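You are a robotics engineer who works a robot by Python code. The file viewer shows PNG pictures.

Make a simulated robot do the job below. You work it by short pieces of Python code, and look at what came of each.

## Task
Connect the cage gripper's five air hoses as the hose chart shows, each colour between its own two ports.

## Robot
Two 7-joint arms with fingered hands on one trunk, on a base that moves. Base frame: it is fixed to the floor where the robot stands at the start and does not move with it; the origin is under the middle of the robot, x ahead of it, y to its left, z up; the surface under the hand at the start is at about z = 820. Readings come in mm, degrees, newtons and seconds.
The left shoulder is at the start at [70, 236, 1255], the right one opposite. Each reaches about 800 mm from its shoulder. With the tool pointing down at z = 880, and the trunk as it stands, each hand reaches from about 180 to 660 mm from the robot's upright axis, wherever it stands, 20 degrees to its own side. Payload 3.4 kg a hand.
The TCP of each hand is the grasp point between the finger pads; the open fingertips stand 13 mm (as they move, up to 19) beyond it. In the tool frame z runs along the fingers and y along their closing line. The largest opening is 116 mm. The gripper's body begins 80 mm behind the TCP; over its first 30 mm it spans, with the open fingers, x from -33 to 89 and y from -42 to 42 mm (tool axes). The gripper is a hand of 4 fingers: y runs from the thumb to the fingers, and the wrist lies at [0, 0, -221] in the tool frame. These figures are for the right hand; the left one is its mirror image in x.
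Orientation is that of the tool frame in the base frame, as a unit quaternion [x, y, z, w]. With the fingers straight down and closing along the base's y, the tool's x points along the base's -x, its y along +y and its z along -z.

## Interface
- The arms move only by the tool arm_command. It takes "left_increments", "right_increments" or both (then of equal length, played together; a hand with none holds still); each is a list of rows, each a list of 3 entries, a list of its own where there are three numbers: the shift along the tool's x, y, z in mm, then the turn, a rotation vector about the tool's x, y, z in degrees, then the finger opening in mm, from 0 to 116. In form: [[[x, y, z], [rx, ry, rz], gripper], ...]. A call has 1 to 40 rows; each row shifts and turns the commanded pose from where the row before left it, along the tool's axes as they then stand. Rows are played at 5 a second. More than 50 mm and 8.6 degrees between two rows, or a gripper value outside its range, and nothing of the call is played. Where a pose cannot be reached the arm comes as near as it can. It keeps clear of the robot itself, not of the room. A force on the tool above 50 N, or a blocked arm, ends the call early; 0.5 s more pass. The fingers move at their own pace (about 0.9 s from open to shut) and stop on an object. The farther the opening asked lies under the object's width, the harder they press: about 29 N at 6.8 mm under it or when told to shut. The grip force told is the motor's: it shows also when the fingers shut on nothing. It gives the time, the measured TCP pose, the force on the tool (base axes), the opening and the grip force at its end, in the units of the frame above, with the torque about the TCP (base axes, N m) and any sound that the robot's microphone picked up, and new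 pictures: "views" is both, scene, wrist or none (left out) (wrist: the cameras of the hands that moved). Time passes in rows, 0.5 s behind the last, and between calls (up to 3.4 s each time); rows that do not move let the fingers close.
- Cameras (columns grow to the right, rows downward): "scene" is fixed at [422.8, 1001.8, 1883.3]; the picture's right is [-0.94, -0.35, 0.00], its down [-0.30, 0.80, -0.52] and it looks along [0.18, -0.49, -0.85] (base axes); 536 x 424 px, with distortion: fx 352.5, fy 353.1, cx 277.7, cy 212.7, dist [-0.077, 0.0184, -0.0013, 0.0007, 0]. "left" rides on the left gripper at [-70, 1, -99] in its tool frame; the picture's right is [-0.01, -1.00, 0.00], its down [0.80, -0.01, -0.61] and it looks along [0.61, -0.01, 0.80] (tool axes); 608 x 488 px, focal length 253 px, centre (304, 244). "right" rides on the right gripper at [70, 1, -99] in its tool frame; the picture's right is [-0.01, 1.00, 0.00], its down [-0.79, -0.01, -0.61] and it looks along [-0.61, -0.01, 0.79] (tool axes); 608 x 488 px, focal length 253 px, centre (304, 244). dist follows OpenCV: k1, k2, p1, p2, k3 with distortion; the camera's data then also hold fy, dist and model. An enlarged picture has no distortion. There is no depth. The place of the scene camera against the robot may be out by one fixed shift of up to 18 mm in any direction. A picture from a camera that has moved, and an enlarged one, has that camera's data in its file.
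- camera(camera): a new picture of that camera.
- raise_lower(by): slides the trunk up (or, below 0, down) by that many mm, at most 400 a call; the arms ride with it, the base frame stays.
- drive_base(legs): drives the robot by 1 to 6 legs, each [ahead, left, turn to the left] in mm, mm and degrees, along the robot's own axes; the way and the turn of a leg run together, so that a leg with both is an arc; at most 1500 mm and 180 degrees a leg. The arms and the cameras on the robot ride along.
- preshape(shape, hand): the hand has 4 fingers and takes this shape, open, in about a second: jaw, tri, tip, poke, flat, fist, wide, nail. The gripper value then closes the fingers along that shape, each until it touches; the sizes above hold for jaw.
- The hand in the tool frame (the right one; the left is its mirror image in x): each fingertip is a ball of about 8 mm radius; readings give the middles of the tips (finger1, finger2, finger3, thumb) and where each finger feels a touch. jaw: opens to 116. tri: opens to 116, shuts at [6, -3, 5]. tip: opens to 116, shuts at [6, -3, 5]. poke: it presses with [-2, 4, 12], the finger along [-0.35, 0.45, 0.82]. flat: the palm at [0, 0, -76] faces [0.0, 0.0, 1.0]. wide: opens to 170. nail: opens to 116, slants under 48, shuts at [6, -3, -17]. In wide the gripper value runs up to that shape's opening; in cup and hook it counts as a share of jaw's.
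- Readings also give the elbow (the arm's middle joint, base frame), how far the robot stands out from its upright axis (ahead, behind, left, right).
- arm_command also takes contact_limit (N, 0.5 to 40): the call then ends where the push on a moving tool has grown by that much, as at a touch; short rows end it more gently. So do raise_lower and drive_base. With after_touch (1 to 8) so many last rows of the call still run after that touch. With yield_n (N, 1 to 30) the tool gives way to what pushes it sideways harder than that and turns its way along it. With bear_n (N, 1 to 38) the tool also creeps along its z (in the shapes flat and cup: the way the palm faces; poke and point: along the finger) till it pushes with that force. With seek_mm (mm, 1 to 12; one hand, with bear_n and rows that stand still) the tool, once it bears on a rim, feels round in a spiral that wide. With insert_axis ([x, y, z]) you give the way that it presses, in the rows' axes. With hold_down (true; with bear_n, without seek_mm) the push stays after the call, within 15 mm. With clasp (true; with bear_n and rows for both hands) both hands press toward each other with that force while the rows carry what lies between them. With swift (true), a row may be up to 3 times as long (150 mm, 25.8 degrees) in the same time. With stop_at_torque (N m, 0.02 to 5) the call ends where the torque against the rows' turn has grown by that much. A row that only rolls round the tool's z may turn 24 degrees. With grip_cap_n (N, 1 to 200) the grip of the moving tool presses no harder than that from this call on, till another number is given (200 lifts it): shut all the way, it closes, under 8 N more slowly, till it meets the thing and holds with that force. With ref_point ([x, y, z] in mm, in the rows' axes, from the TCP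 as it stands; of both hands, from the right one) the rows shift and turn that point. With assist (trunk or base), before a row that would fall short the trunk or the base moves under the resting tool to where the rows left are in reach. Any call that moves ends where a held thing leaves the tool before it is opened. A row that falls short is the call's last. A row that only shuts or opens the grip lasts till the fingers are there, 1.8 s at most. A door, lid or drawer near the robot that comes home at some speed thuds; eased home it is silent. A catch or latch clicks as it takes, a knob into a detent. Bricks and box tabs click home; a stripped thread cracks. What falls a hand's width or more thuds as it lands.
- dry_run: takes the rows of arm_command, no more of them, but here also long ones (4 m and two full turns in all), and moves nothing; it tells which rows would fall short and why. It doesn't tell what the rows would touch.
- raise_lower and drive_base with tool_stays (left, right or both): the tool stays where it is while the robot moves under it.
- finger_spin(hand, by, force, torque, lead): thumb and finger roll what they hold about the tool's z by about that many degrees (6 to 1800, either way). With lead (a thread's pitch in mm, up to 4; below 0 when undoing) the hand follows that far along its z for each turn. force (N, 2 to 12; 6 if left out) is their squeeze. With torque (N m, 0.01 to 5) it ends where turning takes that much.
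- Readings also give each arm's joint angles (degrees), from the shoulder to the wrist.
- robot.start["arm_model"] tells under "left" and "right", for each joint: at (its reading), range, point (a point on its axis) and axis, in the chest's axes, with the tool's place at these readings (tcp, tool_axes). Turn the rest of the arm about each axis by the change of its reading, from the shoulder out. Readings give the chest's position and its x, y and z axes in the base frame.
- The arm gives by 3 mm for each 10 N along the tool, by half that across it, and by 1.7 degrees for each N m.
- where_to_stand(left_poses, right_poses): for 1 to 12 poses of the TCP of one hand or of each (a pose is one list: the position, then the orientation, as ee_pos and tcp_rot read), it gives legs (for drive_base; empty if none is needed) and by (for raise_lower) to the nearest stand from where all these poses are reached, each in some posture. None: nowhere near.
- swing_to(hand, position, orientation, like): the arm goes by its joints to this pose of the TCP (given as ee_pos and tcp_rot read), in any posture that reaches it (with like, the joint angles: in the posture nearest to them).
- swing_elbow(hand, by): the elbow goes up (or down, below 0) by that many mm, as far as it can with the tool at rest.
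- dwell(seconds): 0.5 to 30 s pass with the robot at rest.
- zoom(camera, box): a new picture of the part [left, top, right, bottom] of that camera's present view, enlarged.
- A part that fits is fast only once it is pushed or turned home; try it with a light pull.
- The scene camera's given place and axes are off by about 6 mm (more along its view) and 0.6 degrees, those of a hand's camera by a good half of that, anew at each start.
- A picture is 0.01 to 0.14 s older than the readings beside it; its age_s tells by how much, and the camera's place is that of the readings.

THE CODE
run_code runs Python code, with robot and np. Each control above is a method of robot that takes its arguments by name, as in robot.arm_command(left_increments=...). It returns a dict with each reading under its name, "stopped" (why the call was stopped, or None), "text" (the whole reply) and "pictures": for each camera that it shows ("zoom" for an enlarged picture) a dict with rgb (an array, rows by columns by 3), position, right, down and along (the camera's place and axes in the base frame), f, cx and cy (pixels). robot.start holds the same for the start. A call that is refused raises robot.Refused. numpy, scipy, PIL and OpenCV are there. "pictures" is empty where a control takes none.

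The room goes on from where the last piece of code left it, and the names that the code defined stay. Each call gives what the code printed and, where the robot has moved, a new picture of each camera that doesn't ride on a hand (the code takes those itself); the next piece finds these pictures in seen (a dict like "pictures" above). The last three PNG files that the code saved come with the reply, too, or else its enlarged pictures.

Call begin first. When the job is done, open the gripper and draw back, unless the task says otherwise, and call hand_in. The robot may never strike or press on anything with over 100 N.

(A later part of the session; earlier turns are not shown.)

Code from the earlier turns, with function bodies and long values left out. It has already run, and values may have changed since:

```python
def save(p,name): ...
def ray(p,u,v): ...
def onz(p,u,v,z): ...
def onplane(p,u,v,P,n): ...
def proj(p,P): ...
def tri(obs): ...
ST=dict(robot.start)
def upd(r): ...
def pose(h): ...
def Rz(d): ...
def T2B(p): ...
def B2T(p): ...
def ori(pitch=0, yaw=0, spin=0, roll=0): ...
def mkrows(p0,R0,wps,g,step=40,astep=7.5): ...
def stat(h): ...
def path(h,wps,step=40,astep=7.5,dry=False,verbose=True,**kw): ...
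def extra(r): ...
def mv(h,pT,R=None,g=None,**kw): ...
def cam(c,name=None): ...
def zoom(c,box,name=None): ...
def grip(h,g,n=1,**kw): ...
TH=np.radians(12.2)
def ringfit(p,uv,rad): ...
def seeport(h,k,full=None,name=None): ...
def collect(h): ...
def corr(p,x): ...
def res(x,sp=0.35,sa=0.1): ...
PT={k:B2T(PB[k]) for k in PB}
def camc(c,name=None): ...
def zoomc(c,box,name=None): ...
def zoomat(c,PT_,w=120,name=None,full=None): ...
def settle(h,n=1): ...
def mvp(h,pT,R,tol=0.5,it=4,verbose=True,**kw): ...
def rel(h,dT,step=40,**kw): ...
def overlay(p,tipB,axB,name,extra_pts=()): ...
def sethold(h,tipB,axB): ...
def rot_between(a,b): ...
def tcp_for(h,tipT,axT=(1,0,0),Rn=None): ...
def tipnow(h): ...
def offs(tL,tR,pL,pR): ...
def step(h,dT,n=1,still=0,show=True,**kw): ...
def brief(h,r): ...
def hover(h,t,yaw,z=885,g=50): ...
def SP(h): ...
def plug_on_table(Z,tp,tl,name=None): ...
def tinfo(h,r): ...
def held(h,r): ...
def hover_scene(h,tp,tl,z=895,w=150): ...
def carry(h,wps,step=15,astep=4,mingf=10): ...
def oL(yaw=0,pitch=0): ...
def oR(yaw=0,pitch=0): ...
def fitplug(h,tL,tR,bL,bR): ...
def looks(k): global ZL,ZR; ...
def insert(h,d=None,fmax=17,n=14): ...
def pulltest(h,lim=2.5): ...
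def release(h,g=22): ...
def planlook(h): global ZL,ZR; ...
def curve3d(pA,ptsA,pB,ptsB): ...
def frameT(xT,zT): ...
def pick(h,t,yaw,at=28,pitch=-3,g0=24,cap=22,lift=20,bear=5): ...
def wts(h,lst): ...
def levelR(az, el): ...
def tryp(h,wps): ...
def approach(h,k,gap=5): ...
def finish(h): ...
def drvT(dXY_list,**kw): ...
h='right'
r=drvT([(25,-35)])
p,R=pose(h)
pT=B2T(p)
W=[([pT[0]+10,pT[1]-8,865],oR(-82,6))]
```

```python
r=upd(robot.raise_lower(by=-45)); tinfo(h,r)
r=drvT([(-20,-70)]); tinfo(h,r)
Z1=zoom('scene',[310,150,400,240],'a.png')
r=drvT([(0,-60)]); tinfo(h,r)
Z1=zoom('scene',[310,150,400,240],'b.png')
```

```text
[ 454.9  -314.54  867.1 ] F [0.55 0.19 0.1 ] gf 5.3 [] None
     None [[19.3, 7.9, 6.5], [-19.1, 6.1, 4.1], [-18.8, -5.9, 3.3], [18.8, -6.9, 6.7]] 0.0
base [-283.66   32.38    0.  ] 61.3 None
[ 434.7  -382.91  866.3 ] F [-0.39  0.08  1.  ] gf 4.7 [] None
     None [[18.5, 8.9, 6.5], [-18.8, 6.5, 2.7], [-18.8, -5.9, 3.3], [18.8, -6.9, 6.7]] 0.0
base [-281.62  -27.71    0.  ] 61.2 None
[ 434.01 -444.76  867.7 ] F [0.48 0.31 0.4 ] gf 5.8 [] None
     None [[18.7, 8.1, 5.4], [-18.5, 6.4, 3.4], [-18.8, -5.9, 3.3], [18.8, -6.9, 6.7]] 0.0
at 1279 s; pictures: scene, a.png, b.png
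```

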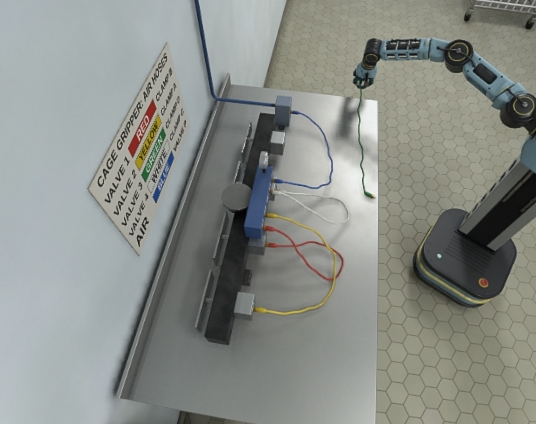

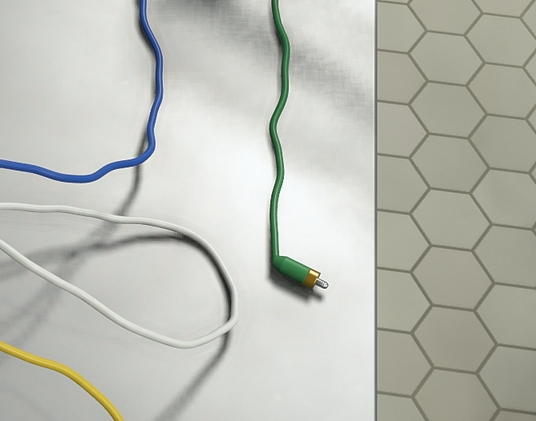

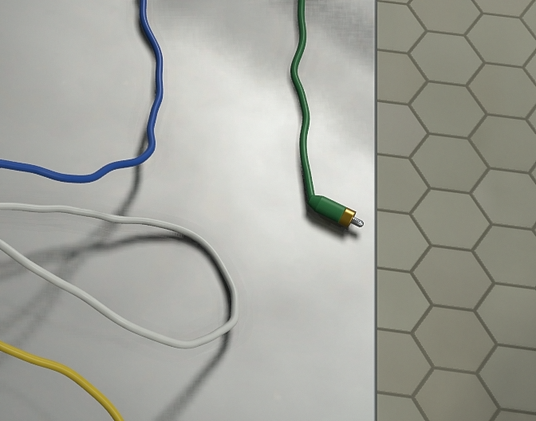

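```python
r=drvT([(90,25)]); tinfo(h,r)
Z1=zoom('scene',[300,70,480,250],'a.png')
r=drvT([(110,0)],tool_stays='right'); tinfo(h,r)
p,R=pose(h); pT=B2T(p)
W=[([555,-385,862],oR(-82,12)),([575,-335,852],oR(-76,3))]
print(tryp(h,[(T2B(p),R) for p,R in W]))
stat(h); stat('left')
```

```text
base [-188.93   -6.93    0.  ] 61.2 None
[ 525.64 -418.94  865.7 ] F [ 0.38  0.33 -0.9 ] gf 10.3 [] None
     None [[18.7, 8.1, 5.4], [-19.5, 6.2, 2.7], [-18.4, -5.6, 3.3], [18.8, -6.9, 6.7]] 0.0
base [-84.41  -0.98   0.  ] 61.3 None
[ 523.44 -417.75  866.2 ] F [0.02 0.1  1.2 ] gf 10.1 [] None
     None [[18.7, 8.1, 5.4], [-18.9, 5.9, 4.3], [-18.4, -5.6, 3.3], [18.8, -6.9, 6.7]] 0.0
every row is in reach
right T [ 523.44 -417.75  866.2 ] gap 0.0 gf 10.1 F_T [0.02 0.1  1.2 ] tq [-0.01 -0.02  0.04] j [  53.  140. -103.   86.  102.  -57.    4.] stop None t 1283.6
left T [-115.08  408.44  979.2 ] gap 49.0 gf 0.1 F_T [-0.14 -0.17 -0.1 ] tq [ 0.01 -0.    0.  ] j [  76.   66.  -56.  132.  101. -109.  -24.] stop None t 1283.6
at 1284 s; pictures: scene, a.png
```

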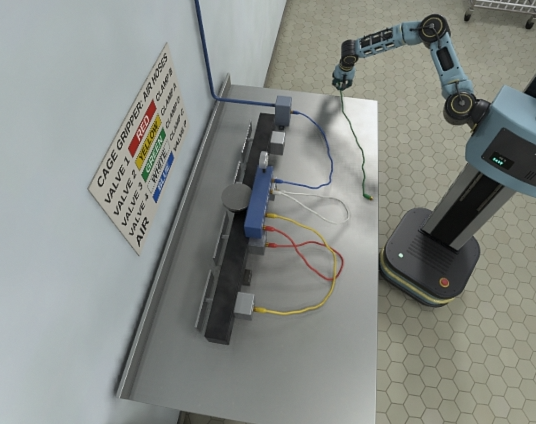

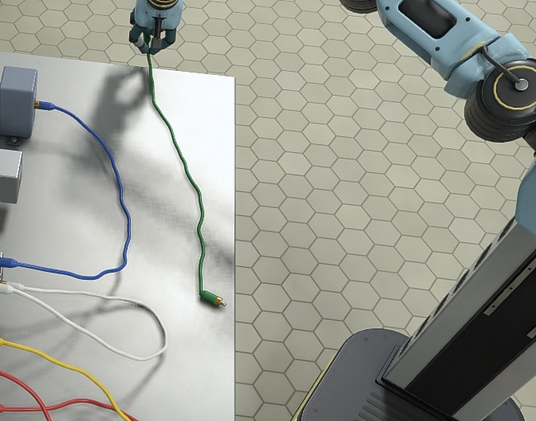

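```python
r=mv(h,[505,-380,856],oR(-84,12),step=5,astep=2,verbose=False); tinfo(h,r)
Z1=zoom('scene',[300,70,450,230],'a.png')
r=mv(h,[495,-345,850],oR(-84,5),step=5,astep=2,verbose=False); tinfo(h,r)
Z1=zoom('scene',[300,70,450,230],'b.png')
```

```text
[ 504.37 -380.07  855.6 ] F [ 0.8  -0.07 -0.2 ] gf 9.2 [] None
     None [[18.7, 8.1, 5.4], [-18.9, 5.9, 4.3], [-18.4, -5.6, 3.3], [18.8, -6.9, 6.7]] 0.0
[ 496.34 -343.86  849.8 ] F [-0.2  -1.39  0.4 ] gf 9.9 [] None
     None [[18.7, 8.1, 5.4], [-18.9, 5.9, 4.3], [-18.4, -5.6, 3.3], [18.8, -6.9, 6.7]] 0.0
at 1289 s; pictures: scene, a.png, b.png
```

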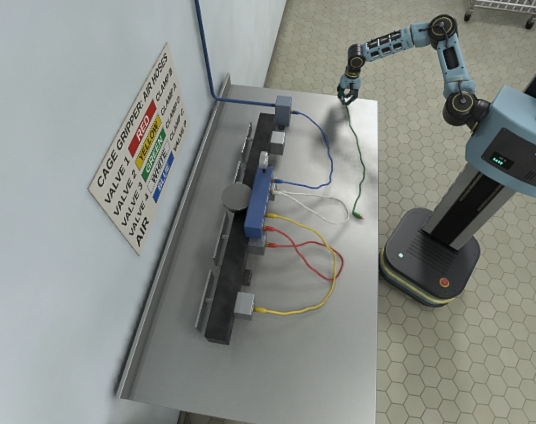

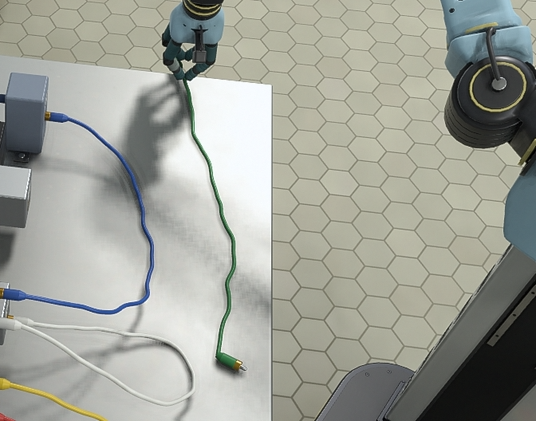

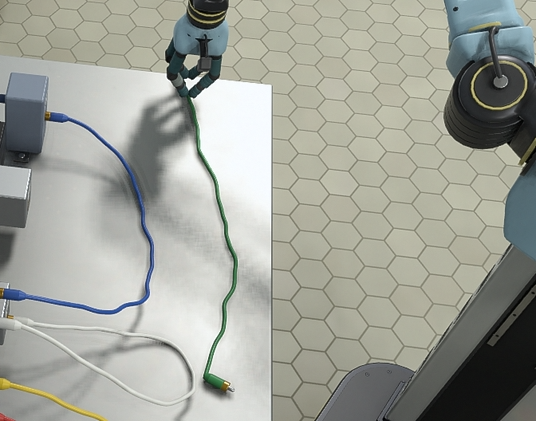

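```python
r=mv(h,[545,-325,848],oR(-72,0),step=5,astep=2,verbose=False); tinfo(h,r)
r=step(h,[0,0,-12],6,1,show=False,contact_limit=2); tinfo(h,r)
r=grip(h,24,4); tinfo(h,r)
r=step(h,[0,0,50],4,1,show=False)
Z1=zoom('scene',[300,70,450,230],'a.png')
F=camc(h,'b.png')
```

```text
[ 545.77 -324.87  848.8 ] F [0.31 0.03 0.  ] gf 4.9 [] None
     None [[18.6, 8.8, 6.5], [-18.9, 5.9, 4.3], [-18.6, -5.7, 3.8], [18.8, -6.9, 6.7]] 0.0
[ 545.26 -324.86  842.5 ] F [ 1.   -0.11  0.9 ] gf 5.4 [] stopped in row 5 (right hand): the force on the tool changed by as much as was asked; the commanded pose now lies on the row's line, as far along as the tool got
     None [[18.6, 8.8, 6.5], [-19.1, 6.9, 4.2], [-18.6, -5.7, 3.8], [18.8, -6.9, 6.7]] 0.0
[ 545.57 -325.34  842.6 ] F [-0.07  0.14  0.2 ] gf 0.0 [] None
     None [[19.0, 20.8, 5.3], [-18.2, 20.2, 5.9], [-19.1, -19.3, 3.6], [18.8, -20.6, 5.8]] 24.1
at 1297 s; pictures: scene, a.png, b.png
```

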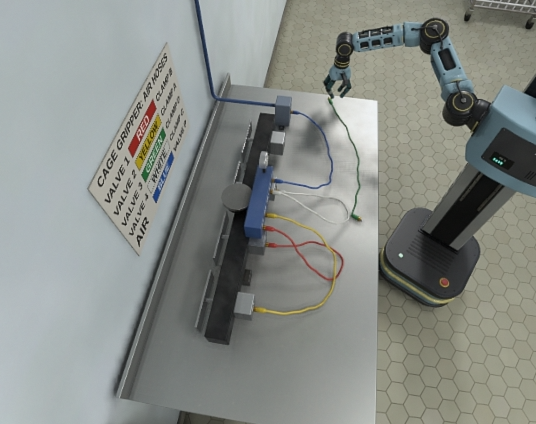

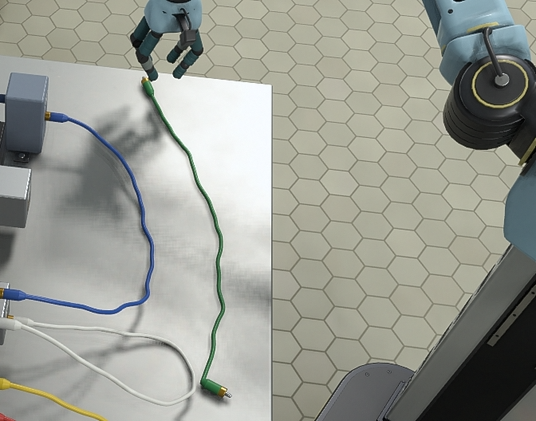

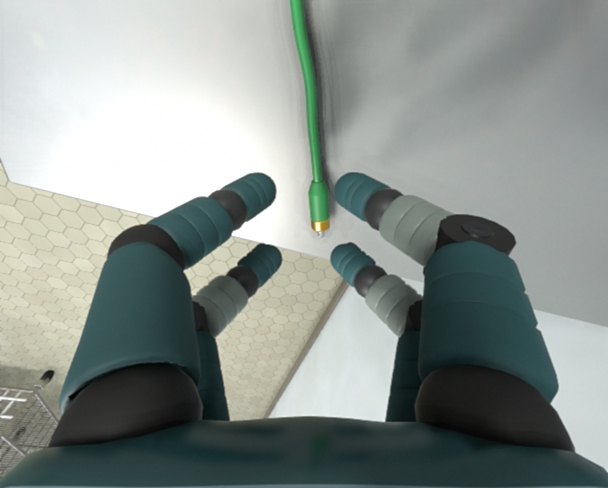

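```python
print(ST['trunk travel left (down, up)'])
up=ST['trunk travel left (down, up)'][1]-178
r=upd(robot.raise_lower(by=float(up))); stat('right'); stat('left')
print(tryp('right',[(T2B([430,-150,1080]),oR(-20,0))]))
```

```text
[-616.0, 324.0]
right T [ 544.94 -327.76 1036.8 ] gap 24.1 gf 0.1 F_T [-0.13  0.34  0.6 ] tq [0.01 0.02 0.04] j [ 61. 140. -94.  83. 115. -71. -19.] stop None t 1298.9
left T [-114.29  407.86 1124.3 ] gap 49.0 gf 0.0 F_T [-0.2   0.04 -0.5 ] tq [-0.01  0.05 -0.01] j [  76.   66.  -56.  133.  101. -109.  -24.] stop None t 1298.9
right hand would fall short: row 1 (row 1: joint 2, 6 at its end (1 is at the shoulder); short by 123.0 mm and 29.0 degrees; another posture of the arm reaches the last p
at 1299 s; pictures: scene
```

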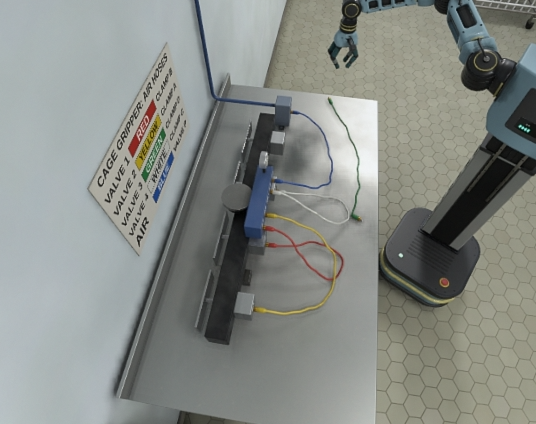

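```python
r=drvT([(0,100)],tool_stays='right')
hd=ST['robot x, y, heading'][2]-np.degrees(TH)
r=upd(robot.drive_base(legs=[[0,0,float(-hd)]],tool_stays='right')); print(r['stopped'],ST['robot x, y, heading']); stat('right'); stat('left')
```

```text
base [-81.72  95.22   0.  ] 61.099999999999994 None
None [-98.9, 79.3, 19.6]
right T [ 536.41 -341.67 1038.  ] gap 24.1 gf 0.0 F_T [ 0.54  0.6  -0.3 ] tq [-0.03 -0.03  0.01] j [ 76.  50. -56.  43.  66. -99. -21.] stop None t 1309.8
left T [ 229.26  365.71 1124.8 ] gap 49.0 gf 0.0 F_T [ 0.16  0.27 -0.1 ] tq [ 0.04 -0.01  0.02] j [  76.   67.  -56.  133.  101. -109.  -24.] stop None t 1309.8
at 1310 s; pictures: scene
```

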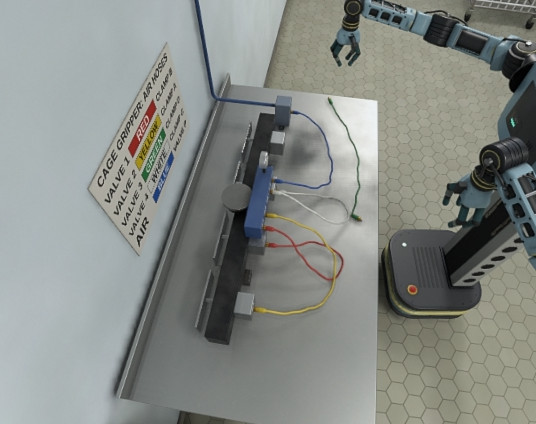

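```python
h='right'
print(tryp(h,[(T2B([380,-200,1070]),oR(10,0))]))
r=mv(h,[380,-200,1070],oR(10,0))
hd=ST['robot x, y, heading'][2]-np.degrees(TH)
r=upd(robot.drive_base(legs=[[0,0,float(-hd)]]))
b=ST['robot x, y, heading']; bT=B2T([b[0],b[1],0])
r=drvT([(100-bT[0],150-bT[1])]); stat('right'); stat('left')
p,R=pose('left'); print(B2T(R.apply([1,0,0])),B2T(R.apply([0,0,1])))
```

```text
every row is in reach
right T [ 379.84 -198.45 1068.  ] gap 24.2 gf 0.1 F_T [ 0.14  0.17 -0.5 ] tq [-0.01  0.02 -0.01] j [  60.   76.  -50.  113.   87. -102.  -58.] stop None t 1313.4
   err [-0.16  1.55 -2.  ] ang 0.45
   > right joints allow a turn about the tool's z of: [230.0, -110.0]
base [102.59 148.47   0.  ] 0.0 None
right T [ 520.51 -202.26 1067.5 ] gap 24.2 gf 0.0 F_T [ 0.22  0.57 -0.1 ] tq [-0.01  0.   -0.03] j [  60.   76.  -50.  113.   87. -102.  -58.] stop None t 1316.7
left T [ 445.47  377.18 1125.  ] gap 49.0 gf 0.0 F_T [ 0.64  0.58 -0.2 ] tq [0.03 0.03 0.02] j [  76.   66.  -56.  133.  101. -109.  -24.] stop None t 1316.7
[ 1.   -0.01  0.  ] [ 0. -0. -1.]
at 1317 s; pictures: scene
```

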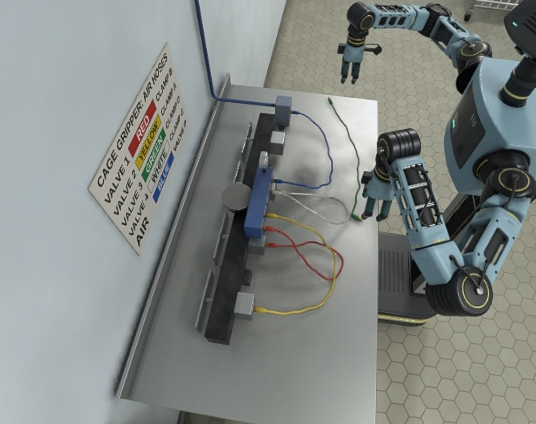

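```python
h='left'
W=[([400,275,950],oL(-25,0)),([405,272,840],oL(-25,-15)),([425,345,842],oL(-100,-15)),([425,345,900],oL(-100,0)),([425,320,900],oL(-10,0)),([425,320,900],oL(80,0)),([425,320,835],oL(80,0)),([430,340,960],oL(70,0)),([540,330,1000],oL(30,0)),([655,303,965],oL(0,0))]
print(tryp(h,[(T2B(p),R) for p,R in W]))
r=mv(h,[405,275,905],oL(-25,0),g=50); settle(h)
F=camc(h,'a.png')
Z=zoomat(h,[425,265,827],170,'b.png',F)
```

```text
every row is in reach
left T [404.88 276.07 906.1 ] gap 49.0 gf 0.0 F_T [-0.55 -1.11  0.3 ] tq [ 0.01 -0.    0.01] j [ 54.  49. -84. 132.  59. -90. -33.] stop None t 1318.7
   err [-0.12  1.07  1.1 ] ang 0.24
   > left joints allow a turn about the tool's z of: [150.0, -230.0]
at 1320 s; pictures: scene, a.png, b.png
```

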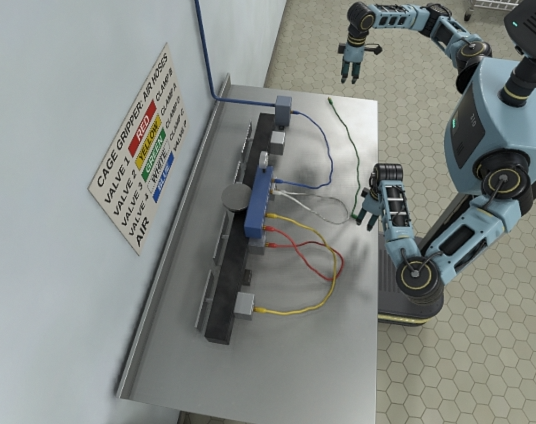

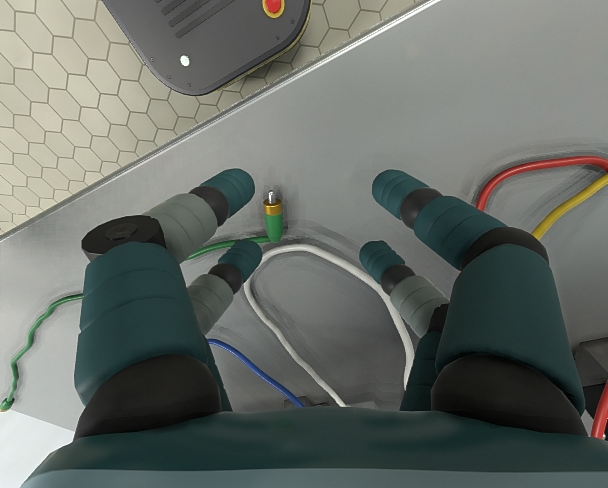

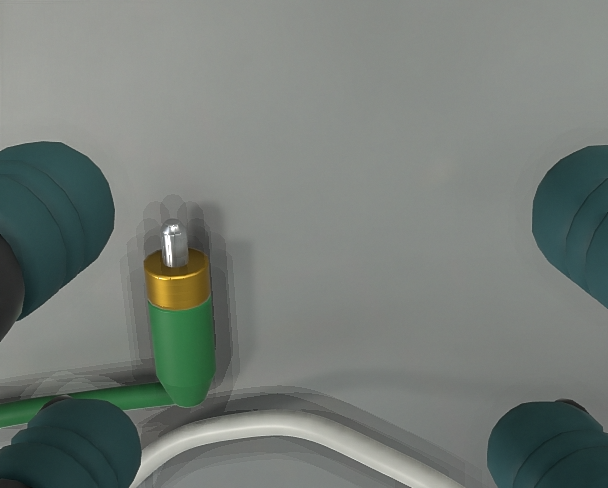

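```python
t,yaw=plug_on_table(Z,(173,224),(187,398))
a=np.array([np.cos(np.radians(yaw)),np.sin(np.radians(yaw)),0])
tail=t-a*46; print(tail)
for px in [(100,400),(5,415)]: print(B2T(onz(Z,*px,824)))
ok=pick(h,tail,yaw-180,at=22,pitch=-6,g0=24,cap=12,lift=4)
print(ok)
F=camc(h,'a.png')
```

```text
tip [409.09 242.23 827.4 ] len 44.95817119569678 yaw 155.11624565132627
[450.35 223.09 827.4 ]
[443.69 202.23 824.  ]
[437.9 178.4 824. ]
left T [413.72 240.3  847.3 ] gap 23.4 gf 0.1 F_T [-0.38  0.59  0.4 ] tq [ 0.02 -0.01 -0.03] j [ 51.  36. -87. 116.  58. -89. -35.] stop None t 1322.2
   err [ 0.05  0.19 -0.16] 0.24 iters 1
[413.99 239.63 837.  ] F [-0.16  0.28  3.35] gf 0.1 [] None
     [None, [23.1, 21.7, 14.3], [22.9, -21.4, 13.7], None] [[-18.8, 20.1, 5.2], [18.9, 20.5, 5.3], [18.4, -20.4, 4.1], [-18.5, -20.1, 5.6]] 23.5
[413.56 240.02 835.3 ] F [0.28 0.43 4.29] gf 11.7 [] None
     [None, [19.6, 6.7, 6.0], [20.6, -9.1, 7.4], None] [[-19.7, 6.7, 4.6], [18.6, 11.3, 3.0], [18.9, -13.1, 3.8], [-19.0, -3.9, 4.1]] 1.2
[413.77 239.57 839.6 ] F [-0.    0.27 -0.23] gf 12.1 [] None
     [None, [19.4, 5.8, 6.5], [19.2, -7.1, 5.9], None] [[-19.7, 6.7, 4.6], [18.6, 11.3, 3.0], [18.2, -12.0, 3.6], [-19.0, -3.9, 4.1]] 1.0
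True
at 1329 s; pictures: scene, a.png
```

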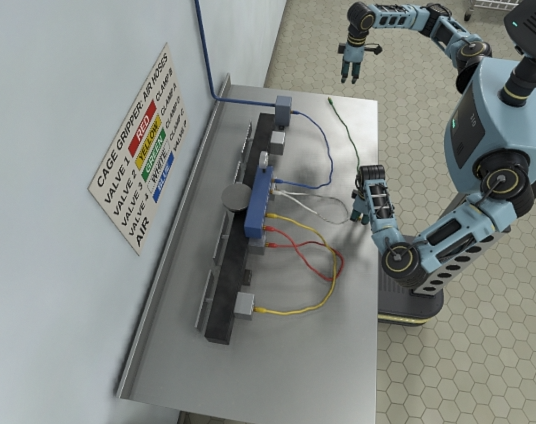

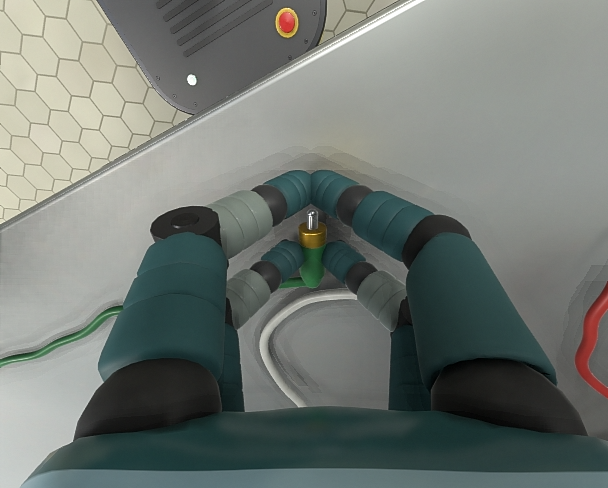

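```python
def Wp(tail,yaw,z=840):
    a=np.array([np.cos(np.radians(yaw)),np.sin(np.radians(yaw)),0])
    return np.array([tail[0],tail[1],z])+a*40.5, oL(yaw-180,-6)
ok=carry(h,[Wp((438,240),135),Wp((428,265),110),Wp((424,300),88)],step=6,astep=3,mingf=3)
F=camc(h,'a.png')
if ok:
    r=step(h,[0,0,-4],2,1,show=False); tinfo(h,r)
    r=grip(h,26,4); tinfo(h,r)
    r=step(h,[0,0,60],4,1,show=False)
F=camc(h,'b.png')
```

```text
[408.81 269.6  839.2 ] F [-0.29 -0.86 -0.5 ] gf 12.0 [] None
     [None, [19.0, 6.4, 5.6], [18.4, -7.5, 6.3], None] [[-19.7, 6.7, 4.6], [18.6, 11.3, 3.0], [18.2, -12.0, 3.6], [-19.0, -3.9, 4.1]] 1.0
[414.92 303.06 838.1 ] F [ 0.82 -0.48 -0.6 ] gf 12.0 [] None
     [None, [19.6, 6.9, 6.0], [18.9, -6.8, 6.5], None] [[-19.7, 6.7, 4.6], [18.6, 11.3, 3.0], [18.2, -12.0, 3.6], [-19.0, -3.9, 4.1]] 1.0
[424.37 341.12 841.  ] F [ 0.45 -0.3   0.2 ] gf 12.6 [] None
     [None, [18.8, 5.8, 6.1], [17.9, -6.8, 5.7], None] [[-19.7, 6.7, 4.6], [18.6, 11.3, 3.0], [18.2, -12.0, 3.6], [-19.0, -3.9, 4.1]] 1.0
[425.44 340.38 838.  ] F [-0.01  0.41  0.1 ] gf 11.8 [] None
     [None, [18.7, 6.1, 5.7], [19.2, -7.2, 6.7], None] [[-19.7, 6.7, 4.6], [18.6, 11.3, 3.0], [18.2, -12.0, 3.6], [-19.0, -3.9, 4.1]] 1.0
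[425.26 340.52 837.9 ] F [ 0.03 -0.08 -0.21] gf 0.0 [] None
     None [[-19.0, 20.5, 5.1], [18.8, 20.6, 4.0], [19.1, -21.2, 5.4], [-19.1, -20.9, 4.0]] 26.9
at 1339 s; pictures: scene, a.png, b.png
```

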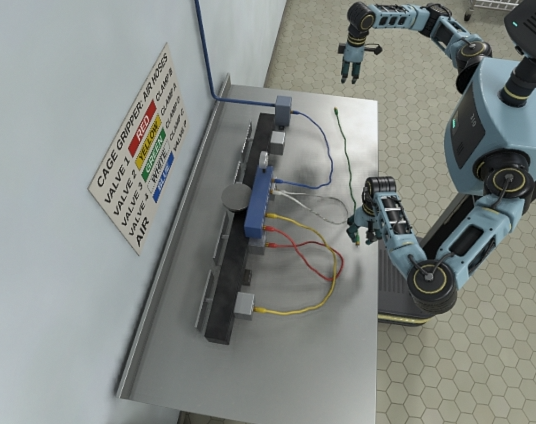

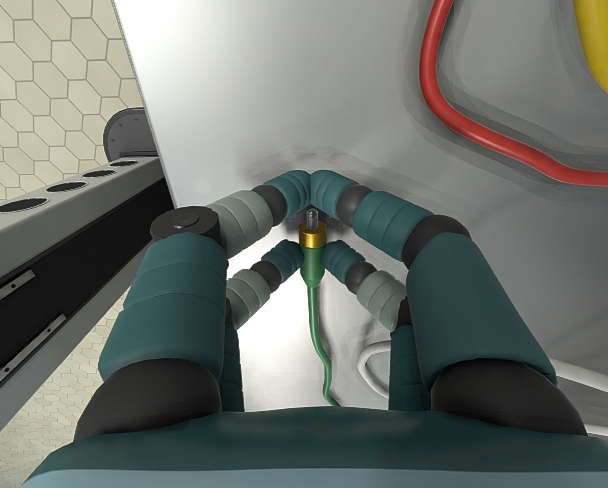

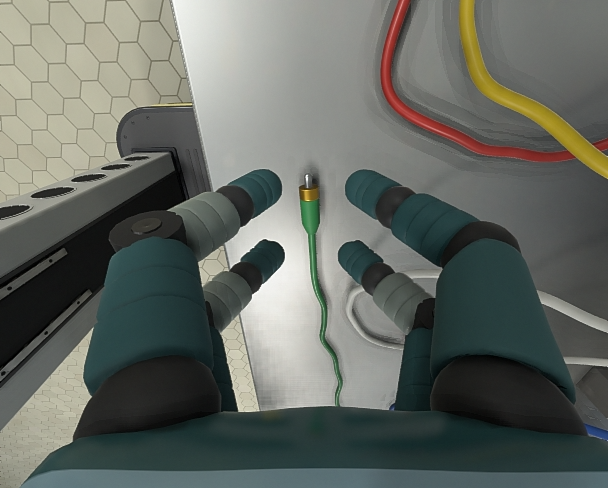

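```python
r=mv(h,[425,325,915],oL(-5,0),g=50,verbose=False)
p,R=hover(h,[425,346],88,z=895)
r=mv(h,p,R); settle(h)
F=camc(h,'a.png')
Z=zoomat(h,[425,320,827],150,'b.png',F)
```

```text
left T [423.94 308.37 894.3 ] gap 50.2 gf 0.0 F_T [ 1.17 -0.25 -0.4 ] tq [ 0.02 -0.06 -0.01] j [ 47.  54. -76. 130.  58. -89.  71.] stop None t 1345.2
   err [ 0.27  0.35 -0.7 ] ang 0.39
   > left joints allow a turn about the tool's z of: [250.0, -130.0]
at 1346 s; pictures: scene, a.png, b.png
```

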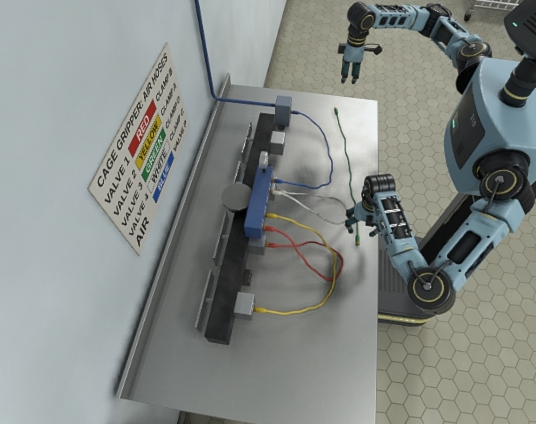

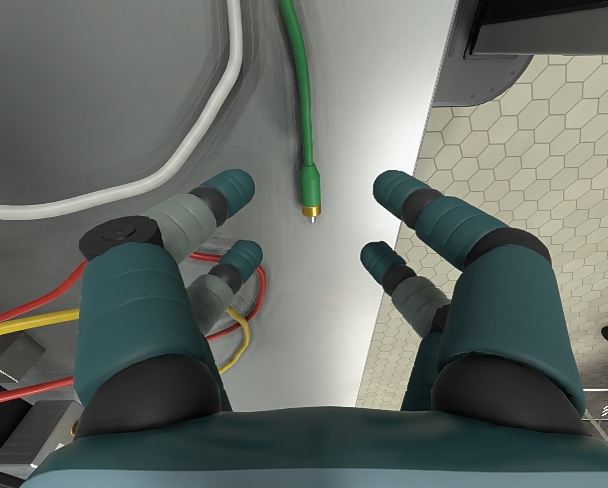

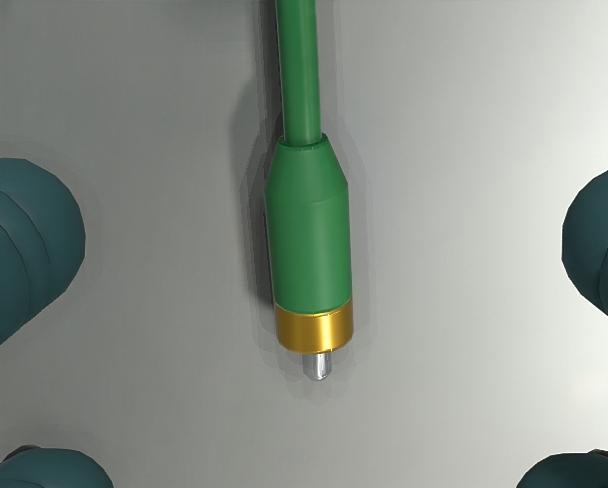

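```python
t,yaw=plug_on_table(Z,(318,375),(303,143))
print(tryp('right',[(T2B([560,-50,1070]),oR(50,10)),(T2B([640,75,1010]),oR(72,22))]))
r=mv('right',[560,-50,1070],oR(50,10),g=50,verbose=False); r=mv('right',[640,75,1010],oR(72,22))
F=camc('right','a.png')
ZR=zoomat('right',PT['3']+[-16,0,0] if '3' in PT else PT[3]+[-16,0,0],101,'b.png',F)
print(PT.keys())
```

```text
tip [422.82 345.92 827.4 ] len 43.911504131105914 yaw 93.15959963029034
every row is in reach
right T [ 638.82   77.55 1011.3 ] gap 50.0 gf 0.0 F_T [ 1.01  0.4  -0.4 ] tq [-0.02  0.01  0.  ] j [  62.   32.  -59.   89.   75.  -84. -113.] stop None t 1349.1
   err [-1.18  2.55  1.3 ] ang 0.68
   > right joints allow a turn about the tool's z of: [310.0, -60.0]
dict_keys(['AIR', 'D', 'C', 'B', 'A', 'P', '4', '3', '2', '1'])
at 1349 s; pictures: scene, a.png, b.png
```

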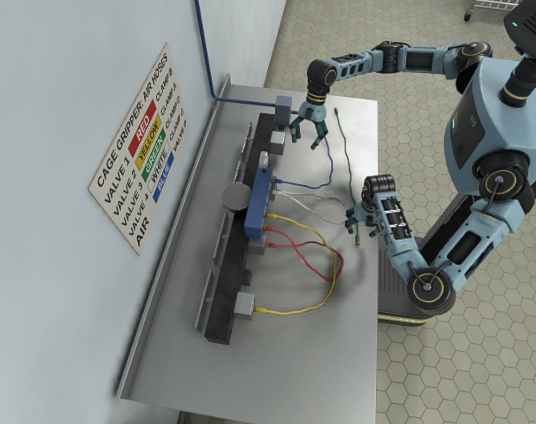

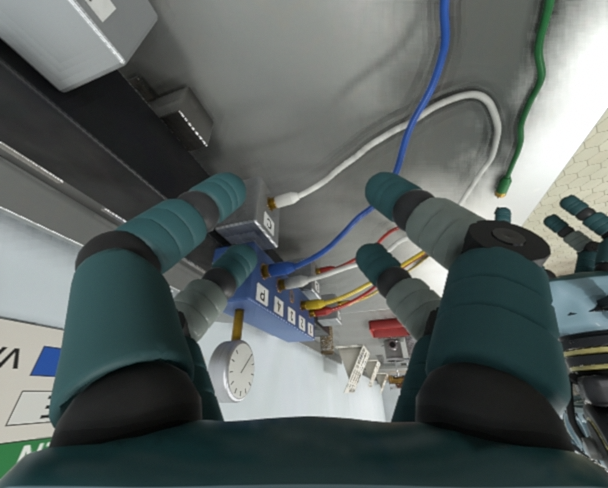

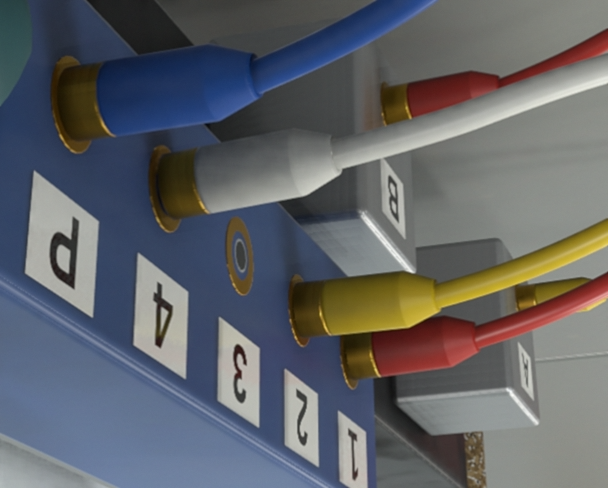

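```python
h='left'
ok=pick(h,t,yaw,at=29,pitch=-1.5,g0=24,cap=22,lift=20); print(ok)
F=camc(h,'a.png')
Z=zoomc(h,[230,140,400,310],'b.png')
```

```text
left T [424.32 301.13 846.1 ] gap 23.3 gf 0.1 F_T [ 0.72 -1.38 -0.6 ] tq [-0.01 -0.01 -0.01] j [ 42.  51. -78. 124.  52. -83.  74.] stop None t 1354.0
   err [-1.09  1.97  0.1 ] 0.31 iters 3
[424.15 300.35 834.7 ] F [0.07 0.38 3.3 ] gf 0.1 [] None
     [None, [23.2, 21.9, 14.1], [23.8, -20.6, 13.3], None] [[-19.4, 20.6, 5.5], [19.3, 19.5, 5.3], [19.0, -19.6, 5.5], [-19.2, -19.7, 5.0]] 23.2
[424.5  300.07 834.9 ] F [0.09 0.37 4.96] gf 22.2 [] None
     [None, [18.6, 5.7, 4.8], [19.3, -6.9, 4.6], [-13.6, -8.3, 15.3]] [[-18.6, 8.9, 5.1], [19.1, 12.0, 3.8], [18.7, -10.3, 4.0], [-18.7, -7.0, 6.5]] 0.2
[426.21 300.42 852.3 ] F [ 0.23 -0.2  -0.01] gf 22.4 [] None
     [None, [18.3, 7.8, 4.8], [19.0, -7.4, 5.5], None] [[-18.6, 8.9, 5.1], [19.1, 12.0, 3.8], [18.7, -10.3, 4.0], [-18.7, -7.0, 6.5]] 0.2
True
at 1362 s; pictures: scene, a.png, b.png
```

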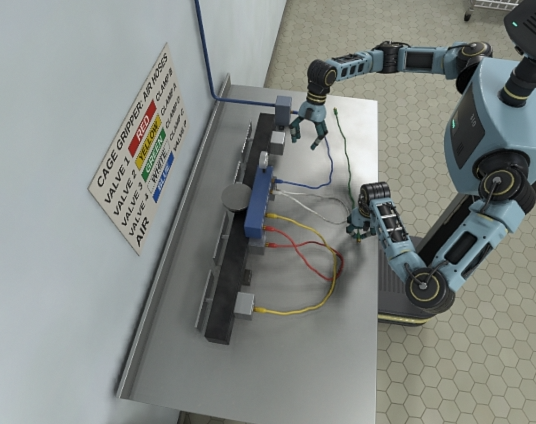

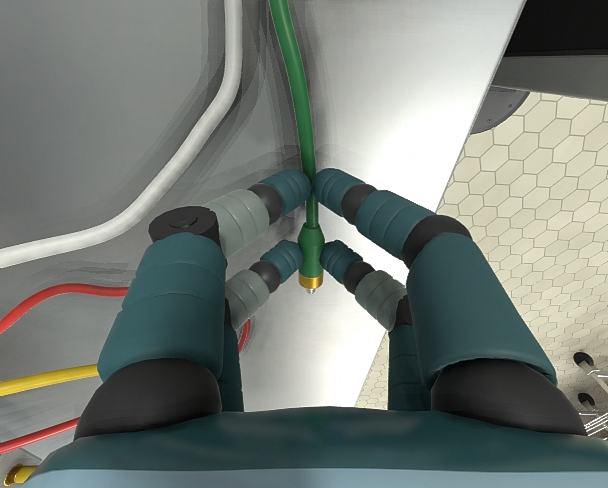

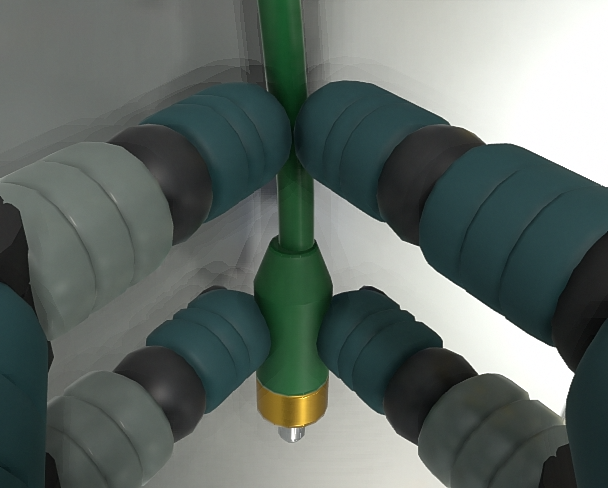

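```python
ok=carry(h,[([432,310,920],oL(85,0)),([470,320,975],oL(62,0)),([540,315,1000],oL(35,0)),([600,305,990],oL(10,0)),([645,303.6,968],oL(0,0))],mingf=3,step=20,astep=5)
print(ok)
settle(h,2)
planlook(h)
```

```text
[430.99 311.66 920.6 ] F [ 0.11 -0.43  0.5 ] gf 21.8 [] None
     [None, [19.1, 6.0, 5.6], [19.1, -6.9, 5.6], None] [[-18.6, 8.9, 5.1], [18.8, 11.4, 3.7], [18.7, -10.3, 4.0], [-18.7, -7.0, 6.5]] 0.2
[469.96 320.11 975.7 ] F [ 0.02 -1.33 -0.2 ] gf 22.1 [] None
     [None, [19.2, 5.9, 5.7], [19.7, -7.1, 5.5], None] [[-18.6, 8.9, 5.1], [18.8, 11.4, 3.7], [18.7, -10.3, 4.0], [-18.7, -7.0, 6.5]] 0.2
[540.11 313.34 999.5 ] F [-0.49  0.11 -0.4 ] gf 22.1 [] None
     [None, [18.5, 5.3, 5.8], [19.0, -7.3, 5.7], None] [[-18.6, 8.9, 5.1], [18.8, 11.4, 3.7], [18.7, -10.3, 4.0], [-18.7, -7.0, 6.5]] 0.2
[600.15 304.24 989.9 ] F [-0.04 -0.2   0.8 ] gf 5.5 [] None
     [None, [20.1, 5.5, 6.0], [19.1, -6.2, 7.1], None] [[-19.3, 10.2, 4.8], [18.8, 11.4, 3.7], [19.7, -11.8, 5.0], [-18.7, -7.0, 6.5]] 0.2
[644.91 305.41 967.3 ] F [ 0.08 -0.12  0.  ] gf 5.1 [] None
     [None, [18.9, 7.8, 7.0], [19.1, -5.9, 7.1], None] [[-18.7, 9.7, 6.8], [19.2, 11.9, 4.8], [19.7, -11.8, 5.0], [-18.7, -7.0, 6.5]] 0.2
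True
at 1372 s; pictures: scene, a.png, b.png
```

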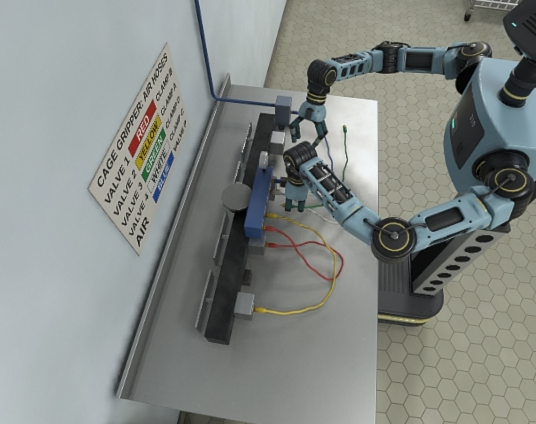

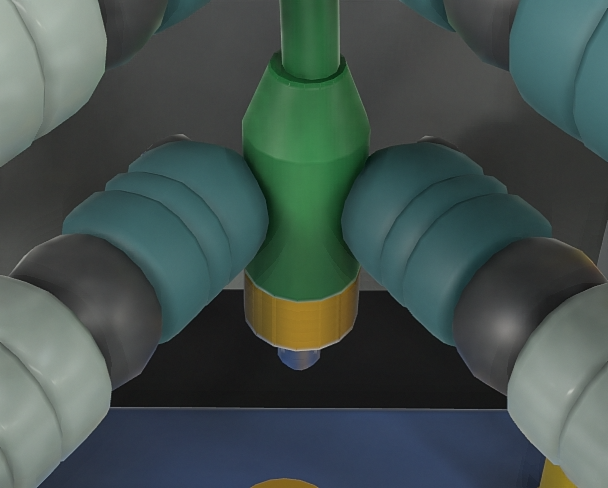

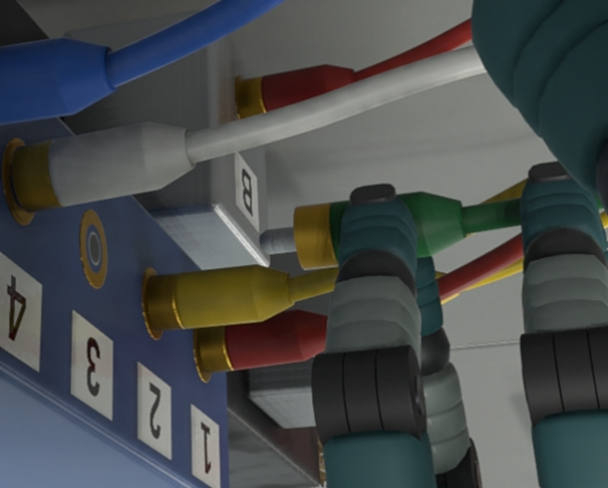

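```python
fitplug(h,(299,361),(261,242),(308,72),(464,218))
approach(h,'3',gap=5)
```

```text
tip [690.45 304.64 959.05] [0.7, 0.7] tail [645.74 304.61 959.18] [1.24, 1.24] ax [ 1.  0. -0.] len 44.70590437652144
hold (array([46.  ,  0.17,  8.44]), array([ 1.  , -0.01,  0.01]))
[680.19 303.92 964.5 ] F [-0.26 -0.13 -0.11] gf 5.2 [] None
     [None, [18.3, 7.5, 7.0], [18.9, -6.5, 6.8], None] [[-18.7, 9.7, 6.8], [19.2, 11.9, 4.8], [19.7, -11.8, 5.0], [-18.7, -7.0, 6.5]] 0.2
(array([726.21, 303.55, 956.16]), array([ 1.,  0., -0.]))
at 1375 s; pictures: scene, a.png, b.png
```

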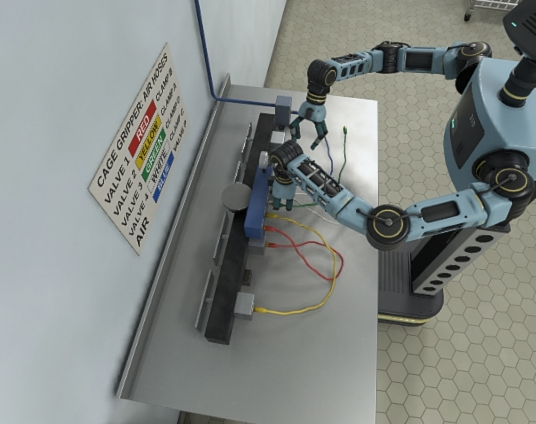

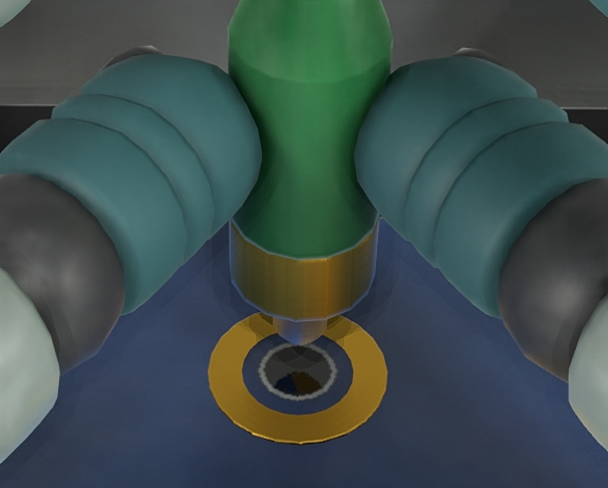

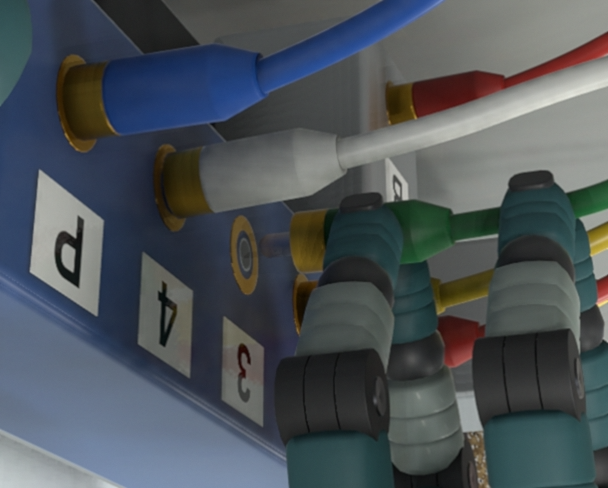

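```python
d=offs((300,335),(258,247),(298,372),(245,254))
if abs(d[1])<2.5 and abs(d[2])<2.5:
    ok=insert(h,d); print(ok)
    looks('3')
```

```text
tip [726.19 303.03 954.74] [0.25, 0.25] port [729.46 302.86 956.31] [0.52, 0.52] port-tip [ 3.28 -0.17  1.58]
[681.54 304.04 966.3 ] F [ 0.42  0.36 -0.26] gf 4.7 [] None
[683.93 304.65 965.9 ] F [0.06 0.12 0.38] gf 5.4 [] None
[685.07 303.79 967.  ] F [-1.63  0.31  0.25] gf 5.2 [] None
[686.66 304.06 967.5 ] F [-3.6   0.05  0.26] gf 5.0 [] None
[687.25 303.93 966.8 ] F [-5.85  0.43  0.65] gf 5.4 [] None
[689.25 303.7  965.9 ] F [-7.75  0.49  0.24] gf 4.7 [] None
[689.61 303.01 965.7 ] F [-10.3   -0.12   0.71] gf 5.0 [] None
[693.65 303.26 965.4 ] F [-9.69  0.77  0.51] gf 4.9 ['heard: snap'] None
SNAP after 14.547624238720687
True
at 1383 s; pictures: scene, a.png, b.png
```

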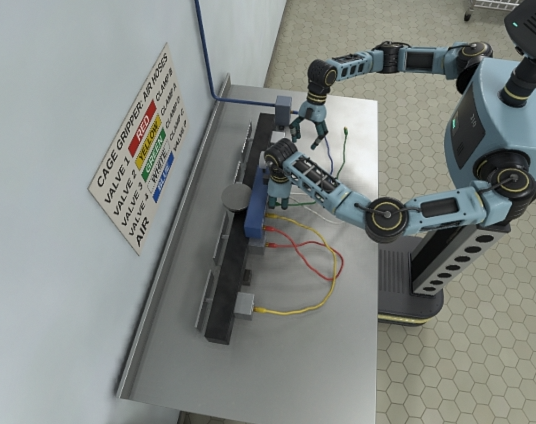

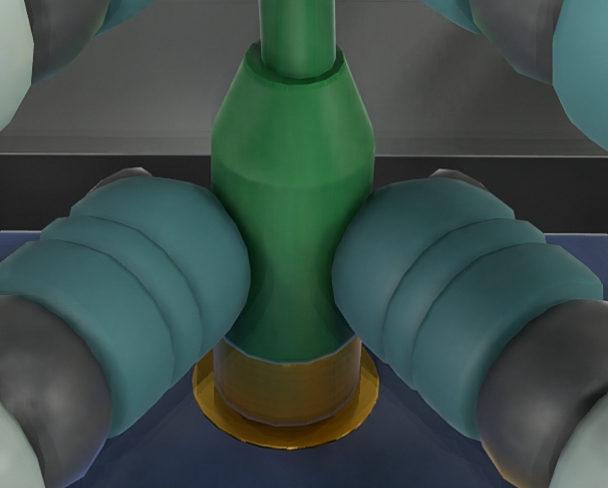

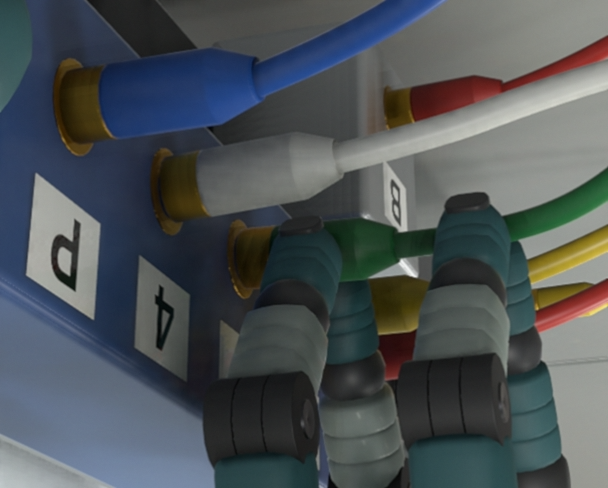

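```python
print(finish(h))
release(h,21)
r=mv(h,[600,400,1080],oL(0,0),g=50)
ZR=zoomat('right',PT['3']+[-16,0,0],101,'a.png')
Z1=zoom('scene',[240,80,420,250],'b.png')
```

```text
pulled [3.04 0.17 0.47]
pushed [-11.32   0.65   0.69]
[694.76 304.15 966.  ] F [-5.6  0.6  1.6] gf 4.7 [] None
True
[695.03 301.12 966.  ] F [-0.91  0.16 -0.23] gf 0.0 [] None
     None [[-18.6, 17.9, 5.9], [19.3, 19.3, 3.7], [18.6, -18.4, 4.5], [-19.0, -19.1, 5.3]] 21.0
[692.51 303.2  988.1 ] F [1.44 0.51 0.3 ] gf 0.1 [] None
[ 651.94  304.81 1029.  ] F [-0.57  0.22  0.2 ] gf 0.2 [] None
left T [ 602.63  397.12 1082.2 ] gap 49.8 gf 0.0 F_T [ 0.12  0.08 -0.2 ] tq [-0.05 -0.03  0.01] j [  79.   50.  -66.   96.   84. -106.  -46.] stop None t 1397.2
   err [ 2.63 -2.88  2.2 ] ang 0.26
   > left joints allow a turn about the tool's z of: [120.0, -220.0]
at 1397 s; pictures: scene, a.png, b.png
```

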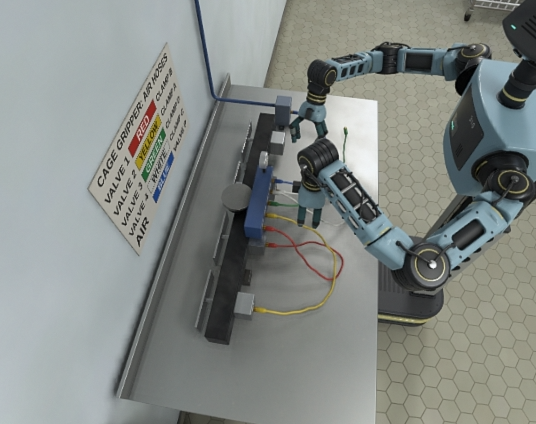

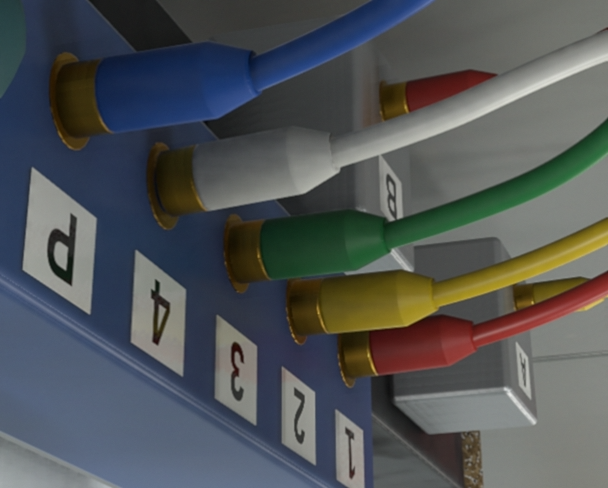

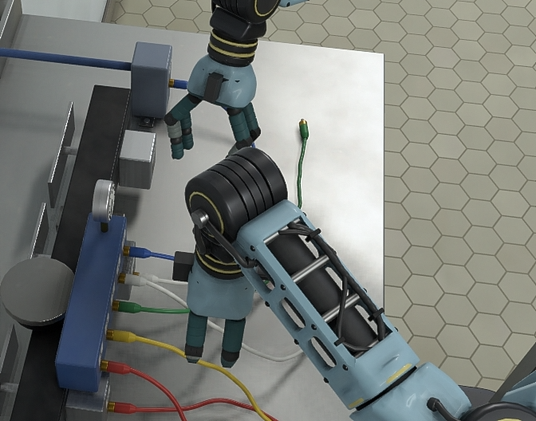

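```python
h='right'
S=cam('scene')
tp=(240+303*180/536,80+119*170/421); tl=(240+305*180/536,80+140*170/421)
print(B2T(onz(S,*tp,827))+[-16,2,0],B2T(onz(S,*tl,827))+[-16,2,0])
W=[([540,-50,1060],oR(10,5)),([490,-140,1000],oR(-85,0)),([490,-150,895],oR(-88,0)),([490,-150,835],oR(-88,0)),([500,-150,920],oR(-70,0)),([580,-80,940],oR(-30,0)),([655,-8,885],oR(0,0)),([690,-8,885],oR(0,0))]
print(tryp(h,[(T2B(p),R) for p,R in W]))
r=mv(h,*W[0],verbose=False)
Z1=zoom('scene',[300,100,390,230],'a.png')
```

```text
[ 500.18 -187.36  827.  ] [ 495.2  -140.08  827.  ]
every row is in reach
at 1400 s; pictures: scene, a.png
```

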